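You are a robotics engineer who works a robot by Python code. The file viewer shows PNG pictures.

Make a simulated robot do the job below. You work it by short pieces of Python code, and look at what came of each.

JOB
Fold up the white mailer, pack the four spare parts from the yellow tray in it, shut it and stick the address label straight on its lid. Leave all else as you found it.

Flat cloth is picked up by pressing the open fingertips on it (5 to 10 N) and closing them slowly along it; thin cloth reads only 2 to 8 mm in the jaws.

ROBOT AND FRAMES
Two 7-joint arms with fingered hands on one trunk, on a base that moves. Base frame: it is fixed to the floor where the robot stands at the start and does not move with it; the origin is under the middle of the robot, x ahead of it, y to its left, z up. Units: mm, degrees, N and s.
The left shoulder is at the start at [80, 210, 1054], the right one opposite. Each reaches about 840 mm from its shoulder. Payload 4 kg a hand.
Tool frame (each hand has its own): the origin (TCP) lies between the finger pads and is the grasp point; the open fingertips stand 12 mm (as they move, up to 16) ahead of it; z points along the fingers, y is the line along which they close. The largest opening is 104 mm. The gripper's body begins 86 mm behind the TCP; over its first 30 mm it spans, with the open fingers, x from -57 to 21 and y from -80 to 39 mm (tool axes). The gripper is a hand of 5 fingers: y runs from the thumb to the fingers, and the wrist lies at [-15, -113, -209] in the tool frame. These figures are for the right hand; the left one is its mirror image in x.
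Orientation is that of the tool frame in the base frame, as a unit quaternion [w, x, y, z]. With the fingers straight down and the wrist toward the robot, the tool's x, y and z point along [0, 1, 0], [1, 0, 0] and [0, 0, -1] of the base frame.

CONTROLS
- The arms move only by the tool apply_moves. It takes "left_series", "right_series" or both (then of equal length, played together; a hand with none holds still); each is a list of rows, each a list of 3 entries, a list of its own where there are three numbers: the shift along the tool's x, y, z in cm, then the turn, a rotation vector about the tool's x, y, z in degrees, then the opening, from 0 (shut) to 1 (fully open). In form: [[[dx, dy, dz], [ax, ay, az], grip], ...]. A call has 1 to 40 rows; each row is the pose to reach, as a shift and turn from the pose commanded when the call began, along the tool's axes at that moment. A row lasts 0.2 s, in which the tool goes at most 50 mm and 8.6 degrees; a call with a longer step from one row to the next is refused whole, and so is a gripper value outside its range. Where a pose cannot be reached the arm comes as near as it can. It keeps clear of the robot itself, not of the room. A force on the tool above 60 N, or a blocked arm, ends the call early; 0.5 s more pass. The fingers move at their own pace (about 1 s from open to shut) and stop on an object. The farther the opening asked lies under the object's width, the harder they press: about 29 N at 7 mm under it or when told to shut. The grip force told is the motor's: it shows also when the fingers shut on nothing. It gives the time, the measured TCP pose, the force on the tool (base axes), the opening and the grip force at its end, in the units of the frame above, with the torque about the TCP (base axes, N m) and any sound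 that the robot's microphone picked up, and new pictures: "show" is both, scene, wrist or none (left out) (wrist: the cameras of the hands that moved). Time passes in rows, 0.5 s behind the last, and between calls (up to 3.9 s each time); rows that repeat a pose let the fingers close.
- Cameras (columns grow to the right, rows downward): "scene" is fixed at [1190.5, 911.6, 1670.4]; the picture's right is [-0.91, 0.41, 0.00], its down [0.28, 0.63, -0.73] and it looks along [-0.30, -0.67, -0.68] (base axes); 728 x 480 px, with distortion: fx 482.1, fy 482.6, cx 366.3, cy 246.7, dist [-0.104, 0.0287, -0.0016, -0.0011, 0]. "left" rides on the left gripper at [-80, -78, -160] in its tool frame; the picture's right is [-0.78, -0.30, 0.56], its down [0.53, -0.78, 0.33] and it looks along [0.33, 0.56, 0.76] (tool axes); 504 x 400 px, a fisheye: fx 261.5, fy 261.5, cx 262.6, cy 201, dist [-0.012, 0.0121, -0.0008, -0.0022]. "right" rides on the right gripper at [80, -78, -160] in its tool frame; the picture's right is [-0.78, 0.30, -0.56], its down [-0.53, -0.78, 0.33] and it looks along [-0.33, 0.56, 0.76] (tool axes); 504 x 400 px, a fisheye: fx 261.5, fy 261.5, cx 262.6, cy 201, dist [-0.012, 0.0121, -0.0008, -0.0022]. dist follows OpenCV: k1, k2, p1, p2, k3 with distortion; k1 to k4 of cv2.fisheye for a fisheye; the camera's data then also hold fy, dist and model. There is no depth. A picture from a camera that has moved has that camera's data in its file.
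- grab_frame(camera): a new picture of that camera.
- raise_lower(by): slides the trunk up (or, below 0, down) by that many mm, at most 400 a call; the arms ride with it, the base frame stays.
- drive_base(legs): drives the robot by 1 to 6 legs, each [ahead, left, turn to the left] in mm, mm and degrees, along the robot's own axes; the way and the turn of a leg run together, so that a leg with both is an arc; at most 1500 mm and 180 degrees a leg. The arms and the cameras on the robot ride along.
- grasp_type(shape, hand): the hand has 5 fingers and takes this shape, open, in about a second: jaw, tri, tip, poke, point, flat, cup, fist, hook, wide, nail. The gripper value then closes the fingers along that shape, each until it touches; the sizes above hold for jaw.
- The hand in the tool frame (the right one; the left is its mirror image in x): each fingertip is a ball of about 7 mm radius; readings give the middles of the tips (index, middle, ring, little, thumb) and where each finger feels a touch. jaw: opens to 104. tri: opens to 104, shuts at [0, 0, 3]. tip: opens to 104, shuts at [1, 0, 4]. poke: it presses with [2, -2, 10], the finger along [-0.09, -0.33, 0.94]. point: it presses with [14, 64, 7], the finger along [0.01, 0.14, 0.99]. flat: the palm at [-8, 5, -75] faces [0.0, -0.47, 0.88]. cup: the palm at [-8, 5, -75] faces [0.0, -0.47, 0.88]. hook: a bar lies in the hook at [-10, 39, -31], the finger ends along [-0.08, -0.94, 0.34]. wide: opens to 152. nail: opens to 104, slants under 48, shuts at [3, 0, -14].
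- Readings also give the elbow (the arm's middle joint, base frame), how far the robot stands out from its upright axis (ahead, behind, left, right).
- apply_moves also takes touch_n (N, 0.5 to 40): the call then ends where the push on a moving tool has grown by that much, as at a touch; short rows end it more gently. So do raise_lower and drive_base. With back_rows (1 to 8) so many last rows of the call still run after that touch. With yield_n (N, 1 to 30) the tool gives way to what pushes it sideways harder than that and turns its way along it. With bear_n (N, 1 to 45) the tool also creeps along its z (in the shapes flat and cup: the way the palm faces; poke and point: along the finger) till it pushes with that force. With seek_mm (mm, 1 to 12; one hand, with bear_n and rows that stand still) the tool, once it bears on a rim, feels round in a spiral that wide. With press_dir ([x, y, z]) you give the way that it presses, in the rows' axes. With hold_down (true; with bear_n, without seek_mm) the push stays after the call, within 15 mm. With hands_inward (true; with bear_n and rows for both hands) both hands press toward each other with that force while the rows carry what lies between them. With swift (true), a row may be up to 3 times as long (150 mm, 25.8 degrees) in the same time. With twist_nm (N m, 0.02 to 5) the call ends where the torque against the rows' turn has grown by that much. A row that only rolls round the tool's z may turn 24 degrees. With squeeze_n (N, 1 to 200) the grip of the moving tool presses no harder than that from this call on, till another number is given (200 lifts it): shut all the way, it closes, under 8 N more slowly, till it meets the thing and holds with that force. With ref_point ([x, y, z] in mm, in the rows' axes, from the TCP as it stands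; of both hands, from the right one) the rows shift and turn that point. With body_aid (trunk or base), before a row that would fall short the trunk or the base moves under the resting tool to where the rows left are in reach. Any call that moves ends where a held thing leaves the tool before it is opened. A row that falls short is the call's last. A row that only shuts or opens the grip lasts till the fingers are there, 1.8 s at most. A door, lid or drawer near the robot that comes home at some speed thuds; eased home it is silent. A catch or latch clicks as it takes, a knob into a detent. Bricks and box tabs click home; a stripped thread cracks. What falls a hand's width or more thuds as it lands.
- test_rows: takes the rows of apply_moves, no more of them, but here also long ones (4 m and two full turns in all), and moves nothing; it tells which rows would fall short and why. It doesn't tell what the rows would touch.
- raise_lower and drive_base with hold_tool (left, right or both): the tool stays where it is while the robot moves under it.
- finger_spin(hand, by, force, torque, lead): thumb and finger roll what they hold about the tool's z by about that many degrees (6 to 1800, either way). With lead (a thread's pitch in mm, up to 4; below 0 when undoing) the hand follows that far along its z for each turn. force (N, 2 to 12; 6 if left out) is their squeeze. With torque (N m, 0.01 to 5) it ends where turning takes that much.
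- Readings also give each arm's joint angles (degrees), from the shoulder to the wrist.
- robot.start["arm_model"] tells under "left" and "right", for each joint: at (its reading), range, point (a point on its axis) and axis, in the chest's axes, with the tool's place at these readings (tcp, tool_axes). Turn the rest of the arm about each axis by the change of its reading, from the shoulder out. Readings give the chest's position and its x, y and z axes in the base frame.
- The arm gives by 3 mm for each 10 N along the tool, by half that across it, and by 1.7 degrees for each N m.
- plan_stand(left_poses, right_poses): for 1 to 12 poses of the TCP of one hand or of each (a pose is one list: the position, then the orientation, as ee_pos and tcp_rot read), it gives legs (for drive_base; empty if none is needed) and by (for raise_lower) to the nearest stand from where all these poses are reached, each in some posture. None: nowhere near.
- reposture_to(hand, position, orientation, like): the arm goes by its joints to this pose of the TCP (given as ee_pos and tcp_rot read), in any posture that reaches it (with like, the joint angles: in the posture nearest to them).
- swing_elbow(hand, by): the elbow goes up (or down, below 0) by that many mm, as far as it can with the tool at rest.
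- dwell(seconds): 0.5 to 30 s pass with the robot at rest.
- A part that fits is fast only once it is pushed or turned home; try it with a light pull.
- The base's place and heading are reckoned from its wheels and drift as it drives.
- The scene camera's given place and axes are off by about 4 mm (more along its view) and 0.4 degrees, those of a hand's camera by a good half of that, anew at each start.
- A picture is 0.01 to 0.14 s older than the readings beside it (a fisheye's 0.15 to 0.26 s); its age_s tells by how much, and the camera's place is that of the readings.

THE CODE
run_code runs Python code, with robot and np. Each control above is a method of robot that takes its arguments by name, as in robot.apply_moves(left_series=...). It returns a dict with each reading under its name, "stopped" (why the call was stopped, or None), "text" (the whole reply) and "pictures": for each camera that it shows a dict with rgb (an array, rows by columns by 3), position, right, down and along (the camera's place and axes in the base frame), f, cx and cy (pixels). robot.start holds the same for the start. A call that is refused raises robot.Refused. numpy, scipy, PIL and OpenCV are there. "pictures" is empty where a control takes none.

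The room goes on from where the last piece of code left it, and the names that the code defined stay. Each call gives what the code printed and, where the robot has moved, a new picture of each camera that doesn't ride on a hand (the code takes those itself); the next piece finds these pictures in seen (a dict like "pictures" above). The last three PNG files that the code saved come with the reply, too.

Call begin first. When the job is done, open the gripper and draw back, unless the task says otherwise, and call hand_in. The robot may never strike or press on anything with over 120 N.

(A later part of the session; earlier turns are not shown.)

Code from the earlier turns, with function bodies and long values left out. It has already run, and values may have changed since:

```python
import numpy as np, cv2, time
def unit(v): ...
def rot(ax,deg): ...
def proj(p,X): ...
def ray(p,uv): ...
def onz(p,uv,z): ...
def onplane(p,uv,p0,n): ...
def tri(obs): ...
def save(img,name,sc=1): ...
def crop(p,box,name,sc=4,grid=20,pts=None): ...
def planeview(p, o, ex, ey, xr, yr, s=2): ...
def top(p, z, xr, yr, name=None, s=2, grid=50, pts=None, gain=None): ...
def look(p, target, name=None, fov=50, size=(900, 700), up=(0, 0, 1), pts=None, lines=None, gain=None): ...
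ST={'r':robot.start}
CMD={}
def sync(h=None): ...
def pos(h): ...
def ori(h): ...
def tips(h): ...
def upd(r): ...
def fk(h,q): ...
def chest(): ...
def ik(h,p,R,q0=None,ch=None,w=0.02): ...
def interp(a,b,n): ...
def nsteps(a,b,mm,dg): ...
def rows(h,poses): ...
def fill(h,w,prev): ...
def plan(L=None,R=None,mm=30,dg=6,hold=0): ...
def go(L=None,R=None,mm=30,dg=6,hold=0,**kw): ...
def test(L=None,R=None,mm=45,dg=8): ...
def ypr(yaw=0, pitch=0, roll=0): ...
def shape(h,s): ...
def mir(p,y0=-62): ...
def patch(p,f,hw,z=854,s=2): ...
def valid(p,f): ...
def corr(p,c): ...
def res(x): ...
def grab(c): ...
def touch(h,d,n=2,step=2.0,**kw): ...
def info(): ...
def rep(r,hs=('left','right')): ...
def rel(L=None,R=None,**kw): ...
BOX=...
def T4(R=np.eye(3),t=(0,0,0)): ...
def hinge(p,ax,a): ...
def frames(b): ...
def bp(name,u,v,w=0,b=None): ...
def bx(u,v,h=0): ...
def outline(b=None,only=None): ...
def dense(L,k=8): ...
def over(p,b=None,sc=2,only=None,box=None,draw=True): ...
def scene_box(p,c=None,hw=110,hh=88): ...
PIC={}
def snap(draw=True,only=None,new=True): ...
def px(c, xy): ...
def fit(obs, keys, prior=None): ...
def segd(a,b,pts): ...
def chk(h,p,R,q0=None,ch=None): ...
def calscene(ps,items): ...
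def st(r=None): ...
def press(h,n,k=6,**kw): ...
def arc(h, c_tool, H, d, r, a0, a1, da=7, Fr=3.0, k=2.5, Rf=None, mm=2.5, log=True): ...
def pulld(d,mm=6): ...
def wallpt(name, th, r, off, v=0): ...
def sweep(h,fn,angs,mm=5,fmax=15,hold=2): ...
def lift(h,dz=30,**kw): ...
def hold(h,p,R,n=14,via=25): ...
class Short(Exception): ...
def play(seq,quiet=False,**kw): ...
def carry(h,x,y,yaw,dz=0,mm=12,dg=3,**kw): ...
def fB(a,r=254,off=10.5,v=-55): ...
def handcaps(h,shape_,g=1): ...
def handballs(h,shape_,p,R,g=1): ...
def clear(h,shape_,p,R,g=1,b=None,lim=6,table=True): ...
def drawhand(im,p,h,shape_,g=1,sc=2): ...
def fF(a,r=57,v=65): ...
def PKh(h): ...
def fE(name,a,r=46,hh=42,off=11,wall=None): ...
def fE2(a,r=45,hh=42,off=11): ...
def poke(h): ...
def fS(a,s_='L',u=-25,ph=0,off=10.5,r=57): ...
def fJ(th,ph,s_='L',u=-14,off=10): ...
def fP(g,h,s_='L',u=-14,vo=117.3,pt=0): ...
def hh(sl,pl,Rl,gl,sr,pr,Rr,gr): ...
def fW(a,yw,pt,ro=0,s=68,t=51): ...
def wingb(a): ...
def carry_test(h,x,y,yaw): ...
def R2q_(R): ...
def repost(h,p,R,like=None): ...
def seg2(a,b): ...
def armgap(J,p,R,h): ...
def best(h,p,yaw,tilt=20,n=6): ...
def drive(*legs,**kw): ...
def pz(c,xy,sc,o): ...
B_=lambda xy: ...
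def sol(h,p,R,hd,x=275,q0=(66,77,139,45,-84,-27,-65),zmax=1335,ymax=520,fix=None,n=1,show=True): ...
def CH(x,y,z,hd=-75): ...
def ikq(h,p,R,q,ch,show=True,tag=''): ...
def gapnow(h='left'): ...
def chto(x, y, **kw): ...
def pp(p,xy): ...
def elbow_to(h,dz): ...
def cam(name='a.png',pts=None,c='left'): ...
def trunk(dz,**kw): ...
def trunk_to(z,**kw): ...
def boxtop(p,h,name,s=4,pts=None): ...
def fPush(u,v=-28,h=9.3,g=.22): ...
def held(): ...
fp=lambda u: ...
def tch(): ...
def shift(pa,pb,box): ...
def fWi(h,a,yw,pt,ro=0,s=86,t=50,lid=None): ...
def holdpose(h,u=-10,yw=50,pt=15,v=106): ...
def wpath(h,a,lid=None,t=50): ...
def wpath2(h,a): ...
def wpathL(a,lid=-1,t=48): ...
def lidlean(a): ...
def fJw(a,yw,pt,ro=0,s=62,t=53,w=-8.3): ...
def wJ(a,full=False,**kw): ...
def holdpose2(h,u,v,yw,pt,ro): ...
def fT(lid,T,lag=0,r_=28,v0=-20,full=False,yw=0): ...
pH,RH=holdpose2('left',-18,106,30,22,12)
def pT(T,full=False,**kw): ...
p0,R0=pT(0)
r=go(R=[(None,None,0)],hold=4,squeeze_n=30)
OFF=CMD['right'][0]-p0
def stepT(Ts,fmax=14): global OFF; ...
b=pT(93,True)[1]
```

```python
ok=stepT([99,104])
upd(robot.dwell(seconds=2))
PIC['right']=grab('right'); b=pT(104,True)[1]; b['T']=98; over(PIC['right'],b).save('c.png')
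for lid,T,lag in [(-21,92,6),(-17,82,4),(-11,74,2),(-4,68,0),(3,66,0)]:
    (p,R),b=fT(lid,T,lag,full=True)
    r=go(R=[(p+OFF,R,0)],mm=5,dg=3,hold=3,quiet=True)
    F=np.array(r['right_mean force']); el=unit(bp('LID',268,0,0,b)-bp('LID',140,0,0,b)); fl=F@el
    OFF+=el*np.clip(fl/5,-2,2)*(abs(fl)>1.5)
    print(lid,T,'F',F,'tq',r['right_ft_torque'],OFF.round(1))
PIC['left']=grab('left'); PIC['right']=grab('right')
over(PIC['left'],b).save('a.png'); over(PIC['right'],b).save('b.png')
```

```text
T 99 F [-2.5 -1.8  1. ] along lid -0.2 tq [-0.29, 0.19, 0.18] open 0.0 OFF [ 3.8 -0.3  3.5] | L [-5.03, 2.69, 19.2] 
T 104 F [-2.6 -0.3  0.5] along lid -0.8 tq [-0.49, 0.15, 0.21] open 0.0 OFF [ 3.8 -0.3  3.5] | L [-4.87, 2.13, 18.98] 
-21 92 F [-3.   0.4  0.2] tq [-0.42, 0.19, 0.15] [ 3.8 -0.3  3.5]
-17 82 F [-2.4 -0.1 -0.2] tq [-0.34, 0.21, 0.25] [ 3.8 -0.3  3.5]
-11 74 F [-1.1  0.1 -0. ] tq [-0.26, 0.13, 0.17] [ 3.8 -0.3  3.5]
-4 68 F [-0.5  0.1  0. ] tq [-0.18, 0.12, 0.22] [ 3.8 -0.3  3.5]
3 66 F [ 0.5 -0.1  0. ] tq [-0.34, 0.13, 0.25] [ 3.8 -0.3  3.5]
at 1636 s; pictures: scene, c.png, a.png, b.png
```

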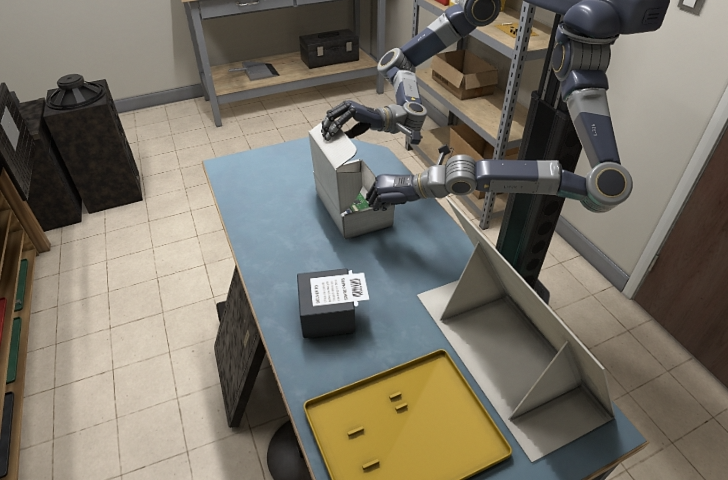

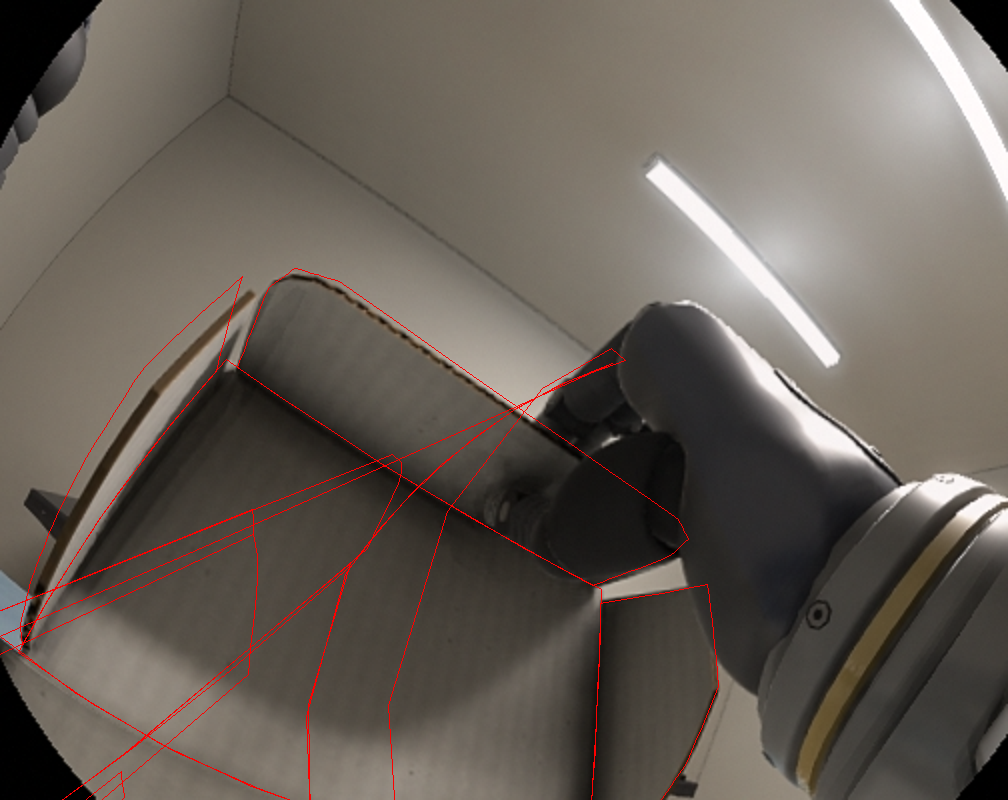

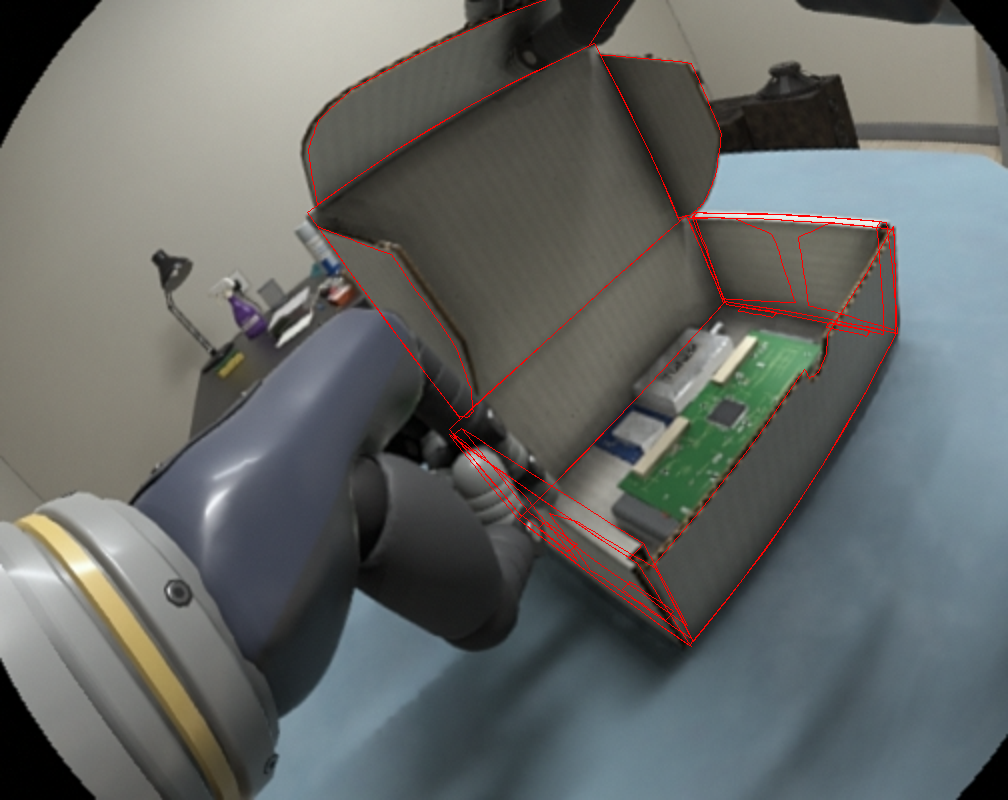

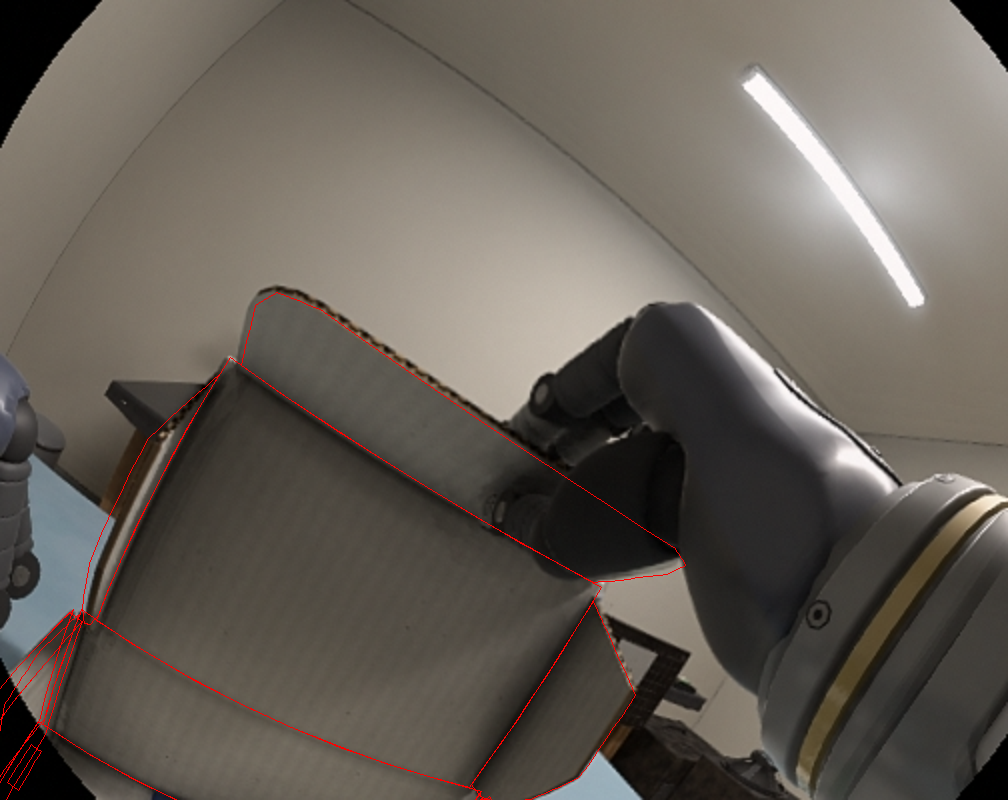

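```python
r=go(R=[(None,None,0.2)],hold=2,quiet=True); r=go(R=[(None,None,0.5)],hold=2,quiet=True)
p,R=CMD['right'][:2]
r=go(R=[(p-R[:,2]*60+[0,0,5],R,0.5)],mm=10,hold=1)
r=go(R=[(p-R[:,2]*80+[0,-50,30],ypr(0,45),0.5)],mm=15,hold=2)
BOX.update(LID=-3,T=60); snap()
```

```text
t=1641.9 R p=[797.5, -96.7, 1102.6] F=[0.8, -0.4, 0.3] open=48.9 gf=0.0
  left_still pressing with: 20
  left_touch: [[3.3, 6.3, 10.1], None, None, None, None]
t=1643.3 R p=[778.4, -145.9, 1136.0] F=[0.15, -0.68, -0.44]m open=48.9 gf=0.0
  left_still pressing with: 20
  left_touch: [[2.9, 6.0, 10.3], None, None, None, None]
at 1643 s; pictures: scene, a.png, b.png, c.png
```

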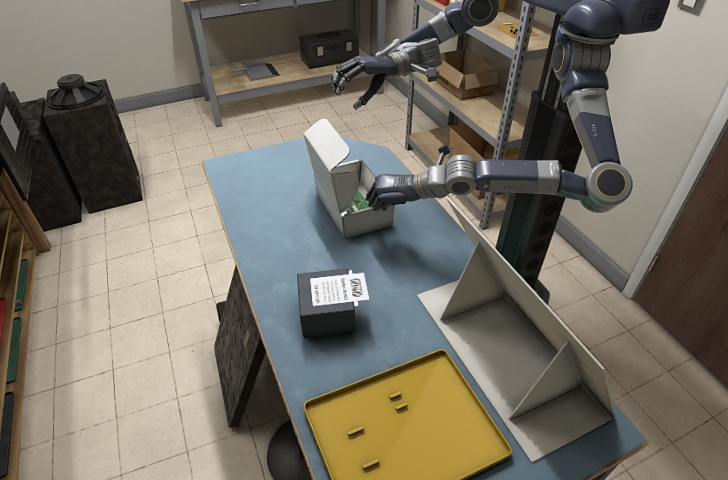

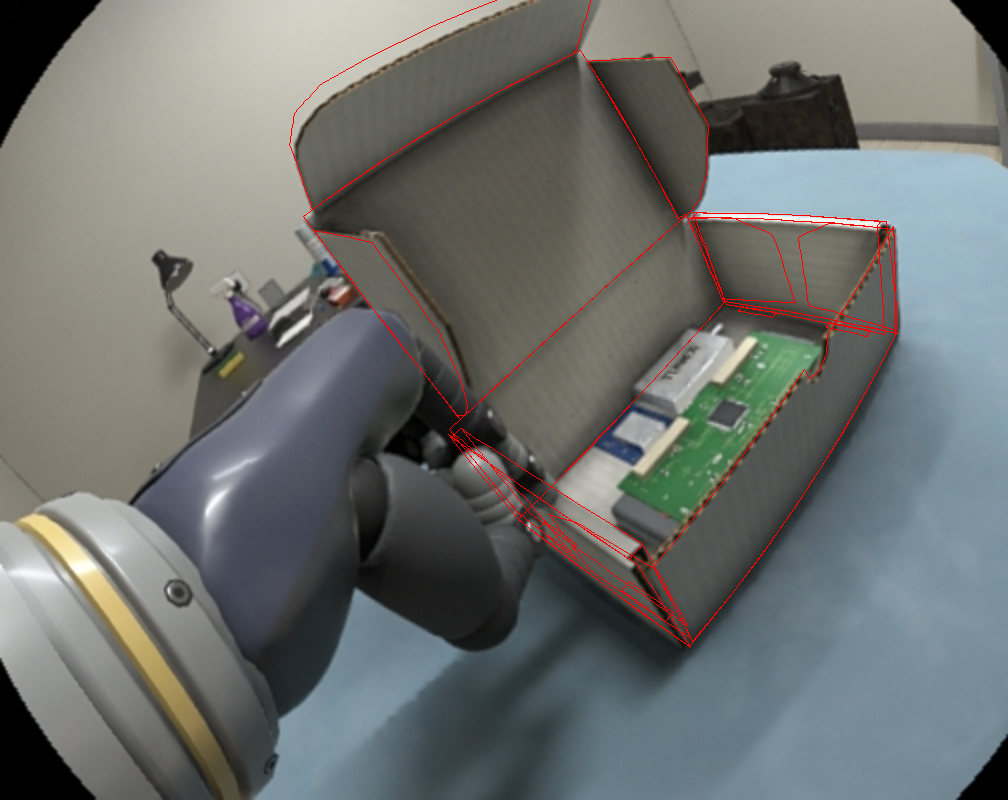

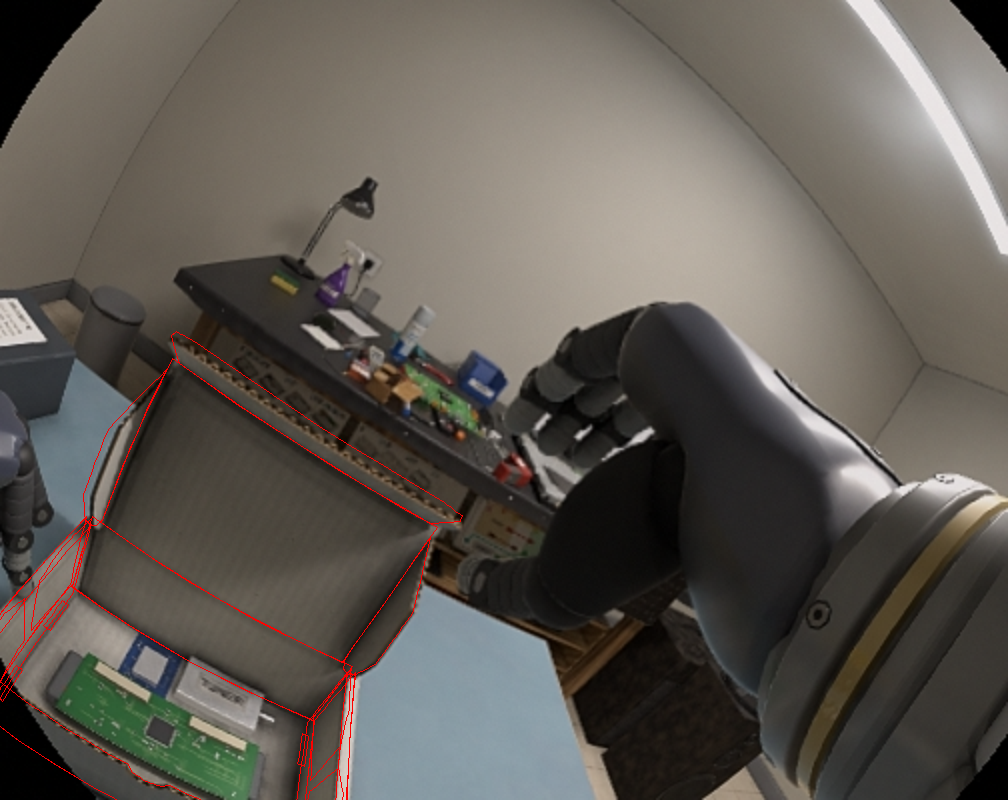

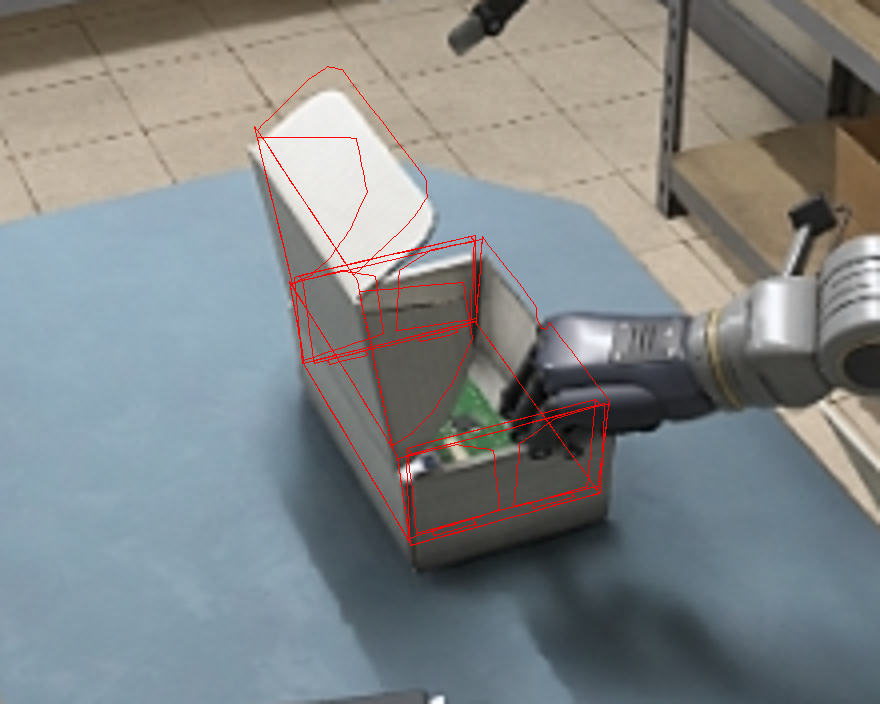

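```python
obs=[('WR',239,-160.5,px('left',(672,58))),('LID',268,-97,px('left',(582,52))),('F',-139.5,-105,px('left',(891,226))),('base',-66.5,-107.5,px('left',(898,333))),('base',-66.5,107.5,px('left',(690,645))),('F',-139.5,105,px('left',(650,566))),('LID',268,97,px('right',(173,363))),('LID',268,-97,px('right',(433,528)))]
bk=dict(BOX); fit(obs,['x','y','yaw','LID']); BOX['T']=67
def lidpose(be,T,r_=35,d=20,v0=-15,pmin=-9,full=False,ex=0):
    b=dict(BOX,LID=94.5-be,T=T); A=bp('T',268+r_,v0,-8.0-ex,b); B_=bp('LID',268-d,v0,-8.3-ex,b); D=B_-A
    du=unit(bx(1,0)-bx(0,0)); pt=np.degrees(np.arctan2(D[2],D@du)); L=np.linalg.norm(D)
    R=ypr(BOX['yaw'],max(pt,pmin)); g=(L-15)/104
    o=(A-R@np.array([0.5,-L/2-.3,3.3]),R,g); return (o,b,pt) if full else o
PATH=[(97.5,67),(93,80),(86,90),(75,95),(60,97),(45,98),(34,99),(28,99),(22,97),(17,93),(14,90)]
qr=ST['r']['right_joint angles']; ch=chest(); pl_,Rl_=pos('left'),ori('left')
for be,T in PATH:
    (p,R,g),b,pt=lidpose(be,T,full=True); qr=ikq('right',p,R,qr,ch,tag=str((be,T,round(pt),round(g,2))))
    tip=bp('T',335,0,0,b); loc=rot([0,0,1],-BOX['yaw'])@(tip-bx(0,0,0))
    print('    tip u,h',loc[[0,2]].round(),clear('right','jaw',p,R,g,b,lim=7),'|',hh('poke',pl_,Rl_,1,'jaw',p,R,g),'| L',' '.join(x for x in clear('left','poke',pl_,Rl_,1,b,lim=8).split() if x.split(':')[0].split('-')[1] in('WL','LID','T')))
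```

```text
{'x': 801.4, 'y': -74.8, 'yaw': -0.3, 'LID': -2.5} res [0.2 0.8 0.8 1.1 1.1 1.  2.2 2.3]
(97.5, 67, -55, np.float64(0.39)) [ 892.  -91. 1076.] q [ -6.  78. -49.  46.  34. -86.  35.] err 0.0 0.0 elbow [ 599. -287. 1194.] gap 318
    tip u,h [ 31. 234.] t2-T:-1 | palm-t2:151 | L 
(93, 80, -42, np.float64(0.37)) [ 875.  -91. 1068.] q [ -4.  75. -49.  52.  33. -88.  38.] err 0.0 0.0 elbow [ 594. -297. 1179.] gap 311
    tip u,h [ 14. 216.] t2-T:-1 | palm-t2:141 | L 
(86, 90, -29, np.float64(0.35)) [ 855.  -91. 1058.] q [ -2.  71. -50.  59.  32. -90.  41.] err 0.0 0.0 elbow [ 588. -307. 1163.] gap 304
    tip u,h [ -4. 196.] t2-T:-2 m2-LID:5 i2-LID:5 r2-LID:6 | palm-t2:131 | L 
(75, 95, -15, np.float64(0.34)) [ 830.  -90. 1044.] q [  0.  67. -52.  67.  31. -92.  44.] err 0.0 0.0 elbow [ 579. -318. 1144.] gap 296
    tip u,h [-24. 174.] t2-T:-2 m2-LID:0 i2-LID:0 r2-LID:2 | palm-t2:122 | L i0-WL:7
(60, 97, 2, np.float64(0.34)) [ 802.  -90. 1026.] q [  6.  58. -58.  84.  20. -90.  51.] err 0.0 0.0 elbow [ 551. -342. 1102.] gap 289
    tip u,h [-46. 144.] t2-T:-2 m2-LID:-2 i2-LID:-2 r2-LID:-0 l2-LID:7 | palm-t2:118 | L i0-WL:5 i1-WL:5 i2-WL:6
(45, 98, 17, np.float64(0.33)) [ 778.  -90. 1004.] q [ 14.  46. -71.  98.  -2. -83.  60.] err 0.0 0.0 elbow [ 506. -364. 1058.] gap 295
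    tip u,h [-59. 110.] t2-T:-2 m2-LID:-2 i2-LID:-2 r2-LID:-0 l2-LID:6 | cam-cam:63 | L i2-WL:3 i0-WL:4 i1-WL:4
(34, 99, 29, np.float64(0.33)) [765. -90. 984.] q [ 21.  38. -84. 101. -22. -76.  69.] err 0.0 0.0 elbow [ 468. -378. 1033.] gap 297
    tip u,h [-63.  84.] t2-T:-2 m2-LID:-2 i2-LID:-2 r2-LID:-0 l2-LID:6 | cam-cam:38 | L i2-WL:2 i0-WL:3 i1-WL:3 i0-LID:7 m0-WL:8
(28, 99, 35, np.float64(0.33)) [760. -90. 972.] q [ 25.  35. -91. 100. -33. -73.  76.] err 0.0 0.0 elbow [ 450. -384. 1024.] gap 297
    tip u,h [-63.  70.] t2-T:-2 m2-LID:-2 i2-LID:-2 r2-LID:-0 l2-LID:6 | cam-cam:41 | L i2-WL:1 i0-WL:3 i1-WL:3 i0-LID:5 i1-LID:6
(22, 97, 40, np.float64(0.34)) [755. -90. 961.] q [ 28.  33. -98.  98. -42. -71.  83.] err 0.0 0.0 elbow [ 439. -388. 1020.] gap 296
    tip u,h [-64.  56.] t2-T:-2 m2-LID:-2 i2-LID:-2 r2-LID:-0 l2-LID:7 | cam-cam:51 | L i2-WL:1 i1-WL:3 i1-LID:5 i0-WL:8 i0-LID:8
(17, 93, 42, np.float64(0.35)) [751. -90. 951.] q [  30.   32. -101.   96.  -47.  -70.   87.] err 0.0 0.0 elbow [ 434. -390. 1018.] gap 295
    tip u,h [-67.  45.] t2-T:-2 m2-LID:-2 i2-LID:-2 r2-LID:0 t2-F:0 | cam-cam:61 | L i2-WL:1 i1-WL:2 i1-LID:5 i2-LID:5
(14, 90, 43, np.float64(0.35)) [749. -90. 945.] q [  30.   31. -103.   95.  -50.  -70.   89.] err 0.0 0.0 elbow [ 431. -390. 1017.] gap 294
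    tip u,h [-69.  39.] t2-F:-5 t2-T:-2 m2-LID:-2 i2-LID:-2 r2-LID:0 | cam-cam:67 | L i2-WL:0 i1-WL:2 i1-LID:4 i2-LID:5
at 1643 s; pictures: none, as the robot has not moved
```

```python
p,R,g=lidpose(97.5,67)
r=go(R=[((850,-100,1150),ypr(0,5),g),(p+[0,0,40],R,g)],mm=15,quiet=True)
r=go(R=[(p+[-2,0,6],R,g)],mm=8,hold=2); print(r['right_fingertips'])
def runlid(pts,fmax=14,mm=4,**kw):
    for be,T in pts:
        r=go(R=[lidpose(be,T,**kw)],mm=mm,dg=3,hold=3,quiet=True); F=np.array(r['right_mean force'])
        print((be,T),'F',F,'e',(pos('right')-CMD['right'][0]).round(1),'open',r['right_opening'],[(i,t) for i,t in enumerate(r.get('right_touch',[])) if t],'| L',r.get('left_mean force'),r.get('heard') or '',r['stopped'] or '')
        if r['stopped'] or np.linalg.norm(F)>fmax: return False
    return True
def show(be,T):
    b=dict(BOX,LID=94.5-be,T=T); PIC['left']=grab('left'); PIC['right']=grab('right'); over(PIC['left'],b).save('a.png'); over(PIC['right'],b).save('b.png')
ok=runlid([(97.5,68),(95,75),(92,82),(86,89),(80,93),(73,95)]); show(73,95)
```

```text
t=1647.5 R p=[890.6, -90.0, 1082.4] F=[-0.3, 0.11, 0.28]m open=41.7 gf=0.1
  left_still pressing with: 20
  left_touch: [[2.2, 6.5, 10.2], None, None, None, None]
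  right_touch: [None, None, None, None, [3.7, -32.1, 12.6]]
[[6.5, 27.1, 3.7], [-10.6, 28.2, 4.9], [-26.7, 28.4, -0.5], [-42.5, 30.7, -12.2], [0.4, -28.0, 3.7]]
(97.5, 68) F [0.3 0.  1.4] e [ 0.7  0.6 -0.2] open 39.4 [(4, [4.2, -31.7, 12.8])] | L [-3.53, 1.64, 19.12]  
(95, 75) F [ 0.1 -0.1  1.4] e [-1.   1.1 -1.3] open 40.9 [(4, [3.5, -30.7, 11.5])] | L [-2.85, 1.2, 19.35]  
(92, 82) F [0.1 0.5 2. ] e [-0.6  1.3 -0.5] open 36.9 [(4, [4.6, -30.1, 13.2])] | L [-2.11, 0.76, 18.63]  
(86, 89) F [0.1 0.3 1.9] e [-1.1  1.1 -0.1] open 39.4 [(4, [2.8, -34.2, 12.5])] | L [-2.54, 1.12, 19.23]  
(80, 93) F [ 0.1 -0.3  2.9] e [-1.1 -0.5  1.2] open 35.7 [(4, [-0.9, -27.0, 11.1])] | L [-1.8, 0.54, 19.61]  
(73, 95) F [-0.2  0.   3.7] e [-1.1 -0.5  0.6] open 38.4 [(4, [-2.1, -24.2, 8.7])] | L [-1.7, 0.66, 19.5]
at 1657 s; pictures: scene, a.png, b.png
```

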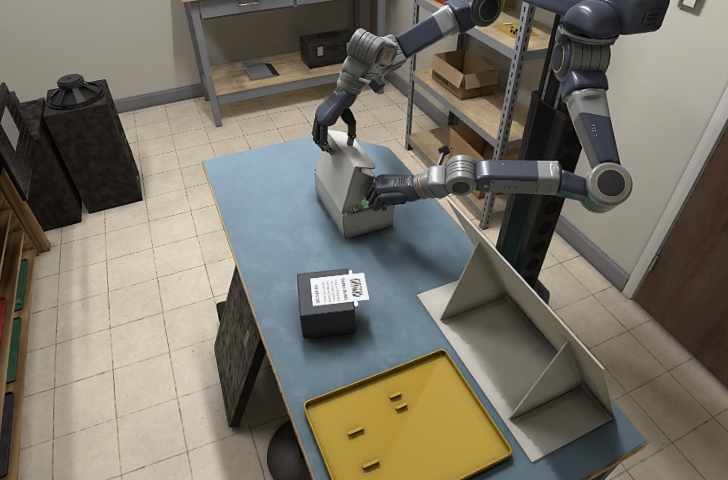

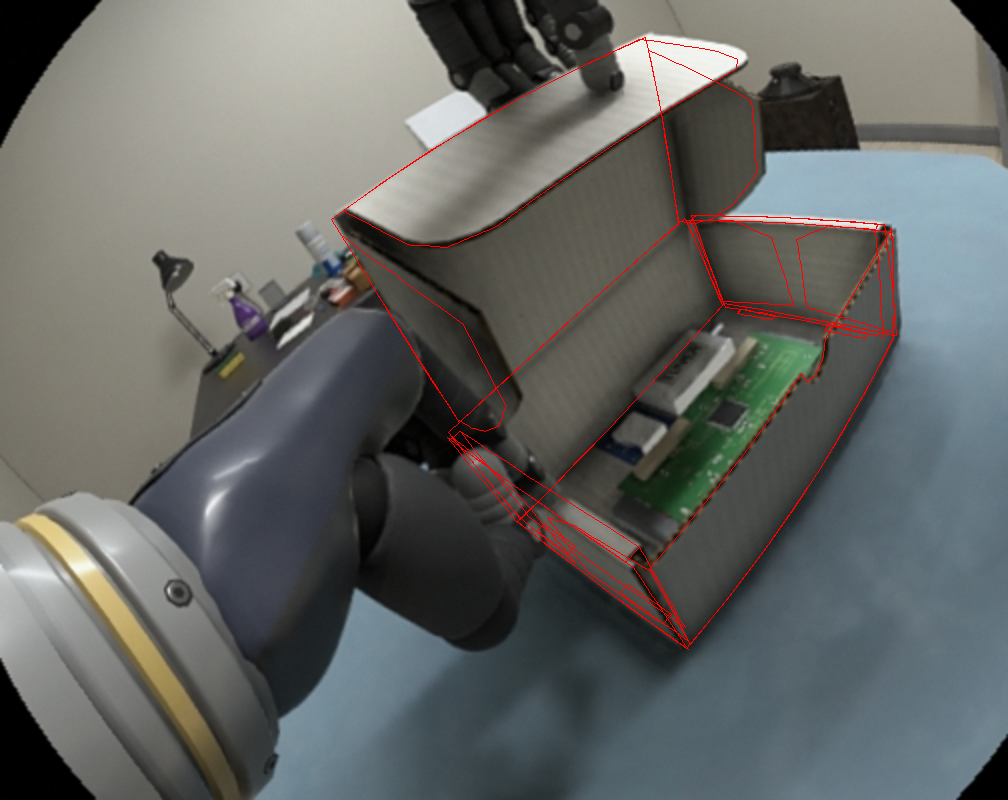

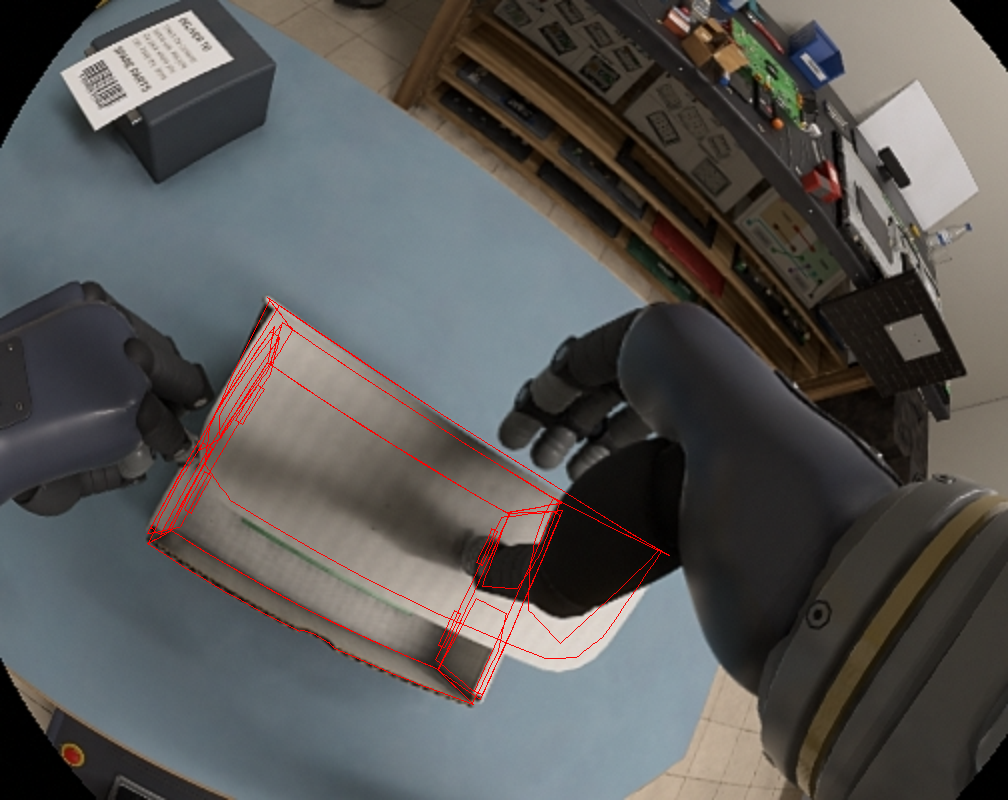

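```python
ok=runlid([(66,96),(59,97),(52,97),(45,98),(39,98)]); show(39,98)
```

```text
(66, 96) F [-0.4 -0.2  3.7] e [-2.   1.6  1. ] open 38.5 [(4, [0.2, -22.0, 7.4])] | L [-1.77, 1.21, 19.61]  
(59, 97) F [-0.4 -0.1  3.1] e [-1.3  0.8  0.7] open 36.5 [(4, [-0.2, -23.0, 7.5])] | L [-1.4, 0.39, 19.77]  
(52, 97) F [-1.3  0.1  3.2] e [-0.4  1.   0.9] open 35.7 [(0, [5.4, 18.7, 7.7]), (4, [-0.1, -21.9, 7.3])] | L [-1.64, 0.63, 19.53]  
(45, 98) F [-1.2  0.7  2.8] e [-1.5  0.8 -0.3] open 36.1 [(0, [5.6, 18.7, 7.1]), (1, [-11.3, 19.3, 5.8]), (4, [-0.1, -22.2, 7.9])] | L [-1.69, 0.7, 19.51]  
(39, 98) F [-1.1 -0.2  2.6] e [-1.2  1.1 -1.5] open 36.6 [(0, [5.4, 18.8, 5.5]), (1, [-10.8, 19.6, 5.8]), (4, [0.2, -21.5, 7.6])] | L [-1.3, 0.64, 19.68]
at 1666 s; pictures: scene, a.png, b.png
```

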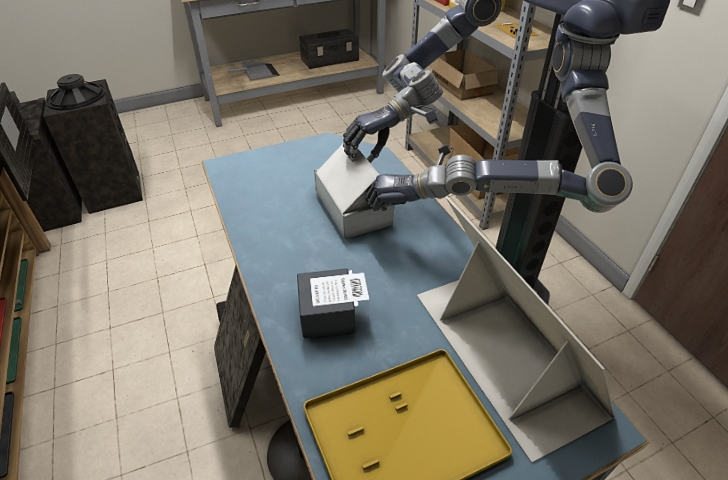

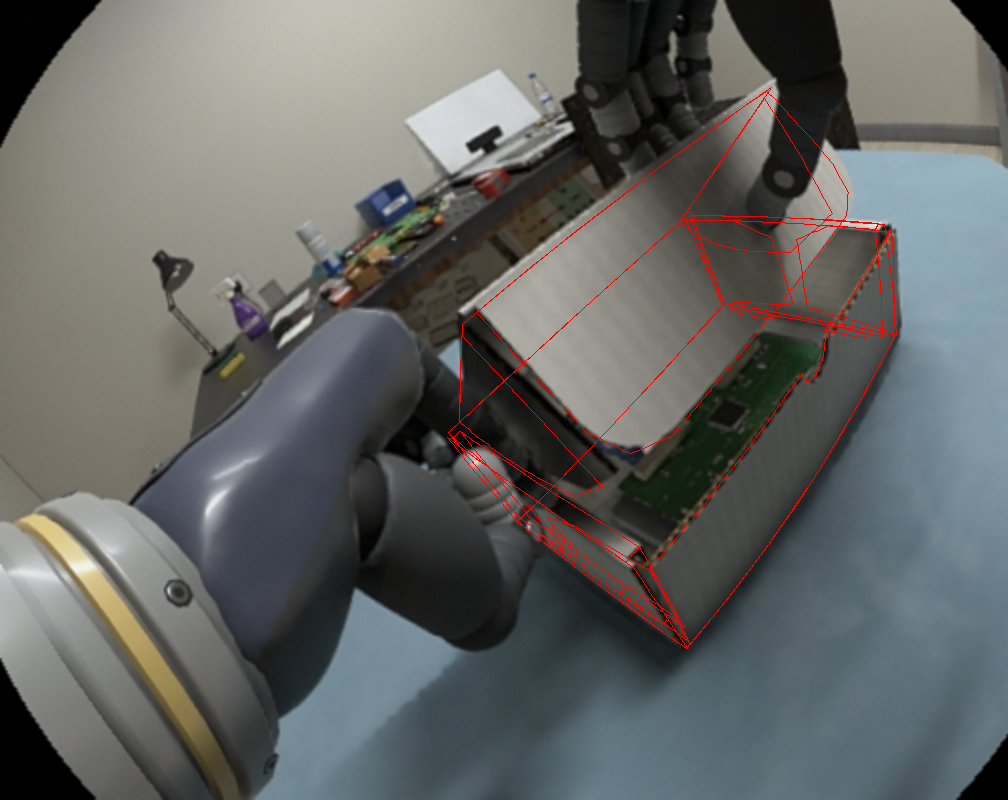

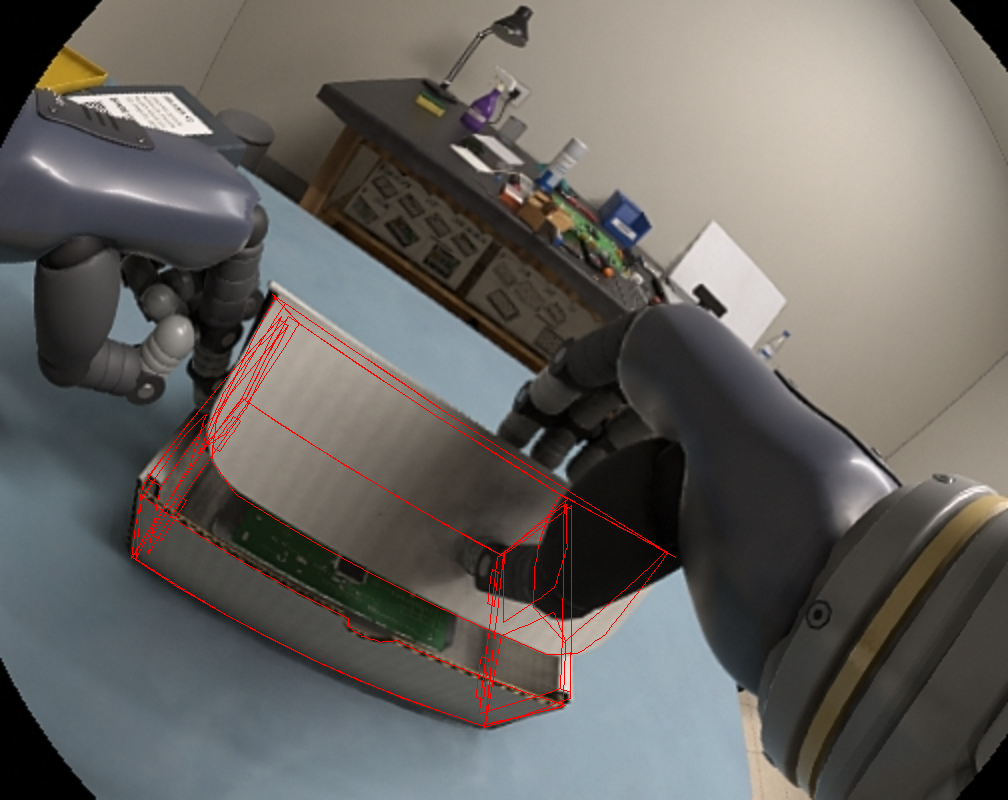

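```python
ok=runlid([(34,99),(31,99),(28.5,99),(26,99),(23,98)],fmax=8,mm=3); show(23,98)
```

```text
(34, 99) F [-1.7  0.5  2.5] e [-1.8  1.4  1.2] open 34.0 [(1, [-11.1, 18.1, 7.3]), (2, [-27.1, 15.6, 3.3]), (4, [0.6, -20.9, 8.1])] | L [-1.05, 0.48, 19.03]  
(31, 99) F [-2.2  0.7  2.3] e [-0.8  0.1 -1.1] open 33.6 [(1, [-10.2, 18.0, 7.0]), (2, [-26.9, 16.2, 3.0]), (4, [0.4, -21.8, 7.6])] | L [-0.73, 0.49, 19.37]  
(28.5, 99) F [-2.6 -0.1  2.4] e [-1.9  0.2 -0.3] open 33.7 [(1, [-12.1, 18.2, 7.2]), (4, [0.1, -21.2, 8.4])] | L [-0.61, 0.52, 19.24]  
(26, 99) F [-2.4  0.6  1.8] e [-1.6 -0.4  1.1] open 33.7 [(1, [-10.8, 18.3, 7.3]), (4, [-0.5, -21.4, 7.4])] | L [-1.03, 0.81, 19.03]  
(23, 98) F [-2.3  0.9  1.5] e [-1.7 -1.  -0.6] open 33.7 [(1, [-11.3, 18.5, 6.9]), (2, [-26.8, 16.1, 3.0]), (4, [-0.4, -20.3, 7.8])] | L [-1.22, 0.87, 18.91]
at 1672 s; pictures: scene, a.png, b.png
```

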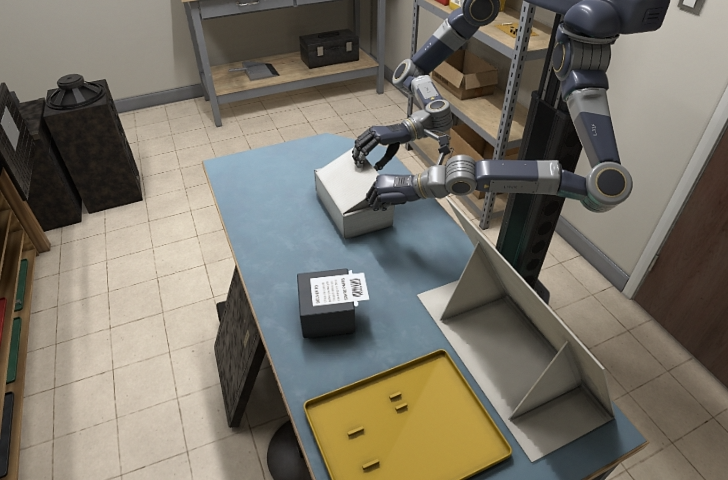

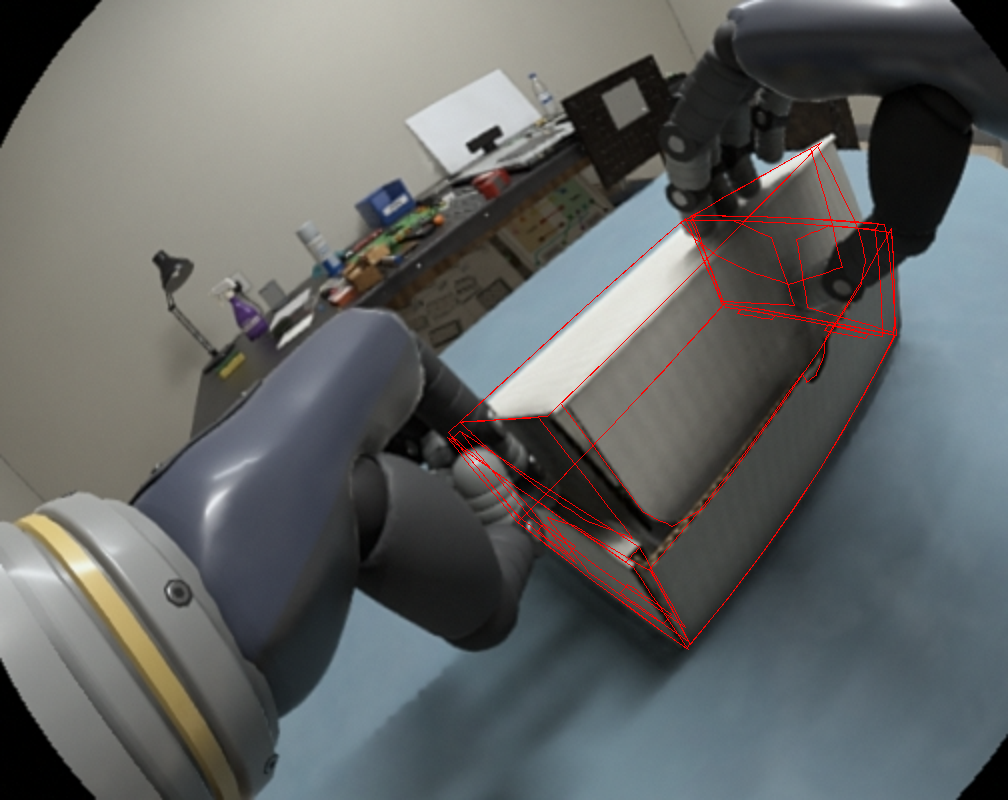

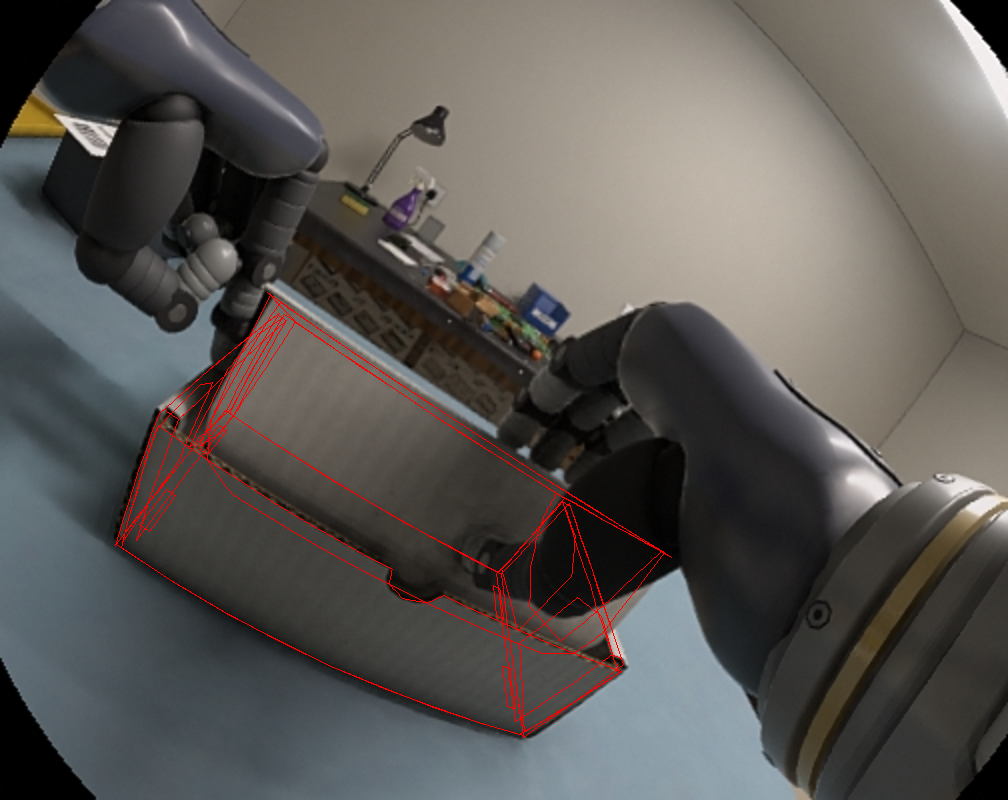

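```python
ok=runlid([(20.5,96)],fmax=8,mm=3)
def fpose(be,pt,g,d=21,v0=-15,w=-9.0):
    b=dict(BOX,LID=94.5-be,T=90); B_=bp('LID',268-d,v0,w,b); R=ypr(BOX['yaw'],pt); L=15+104*g
    return (B_-R@np.array([0.5,L/2-.3,3.3]),R,g)
g0=CMD['right'][2]; print(g0, fpose(20.5,41,g0)[0], CMD['right'][0])
for be,pt,g in [(20,33,g0+.04),(19,22,g0+.12),(18,8,.6)]:
    r=go(R=[fpose(be,pt,g)],mm=3,dg=3,hold=2,quiet=True); print(be,r['right_mean force'],[(i,t) for i,t in enumerate(r.get('right_touch',[])) if t],r['stopped'] or '')
for be in (15,12,9,6):
    r=go(R=[fpose(be,8,.6)],mm=3,hold=3,quiet=True); F=np.array(r['right_mean force']); print(be,F,[(i,t) for i,t in enumerate(r.get('right_touch',[])) if t],r.get('left_mean force'),r.get('heard') or '',r['stopped'] or '')
    if np.linalg.norm(F)>7: break
show(be,88)
```

```text
(20.5, 96) F [-1.6  0.1  1.4] e [-2.6 -0.3  0.4] open 35.1 [(0, [6.2, 19.2, 6.6]), (4, [-0.5, -23.1, 8.2])] | L [-0.36, 0.7, 19.03]  
0.3386009374900941 [755.1 -90.1 957.8] [753.8 -90.1 957.6]
20 [0.81, -0.41, 1.73] [(0, [6.6, 20.5, 6.3]), (1, [-11.0, 22.1, 7.0])] 
19 [0.55, -0.04, 1.38] [(0, [6.0, 26.8, 7.7]), (1, [-8.7, 29.2, 10.9])] 
18 [0.9, -1.0, 1.99] [(1, [-10.4, 40.0, 12.1])] 
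15 [1.4 0.2 1.4] [(1, [-9.9, 37.0, 12.5])] [-1.68, 0.94, 20.17]  
12 [ 0.3 -0.8  1.9] [(1, [-10.2, 37.0, 12.6])] [-1.66, 0.97, 19.81]  
9 [-0.   0.   1.3] [(1, [-10.4, 38.8, 12.4])] [-1.44, 0.98, 19.52]  
6 [-0.1 -0.5  1.5] [(1, [-10.5, 38.0, 11.1])] [-1.93, 0.89, 19.57]
at 1683 s; pictures: scene, a.png, b.png
```

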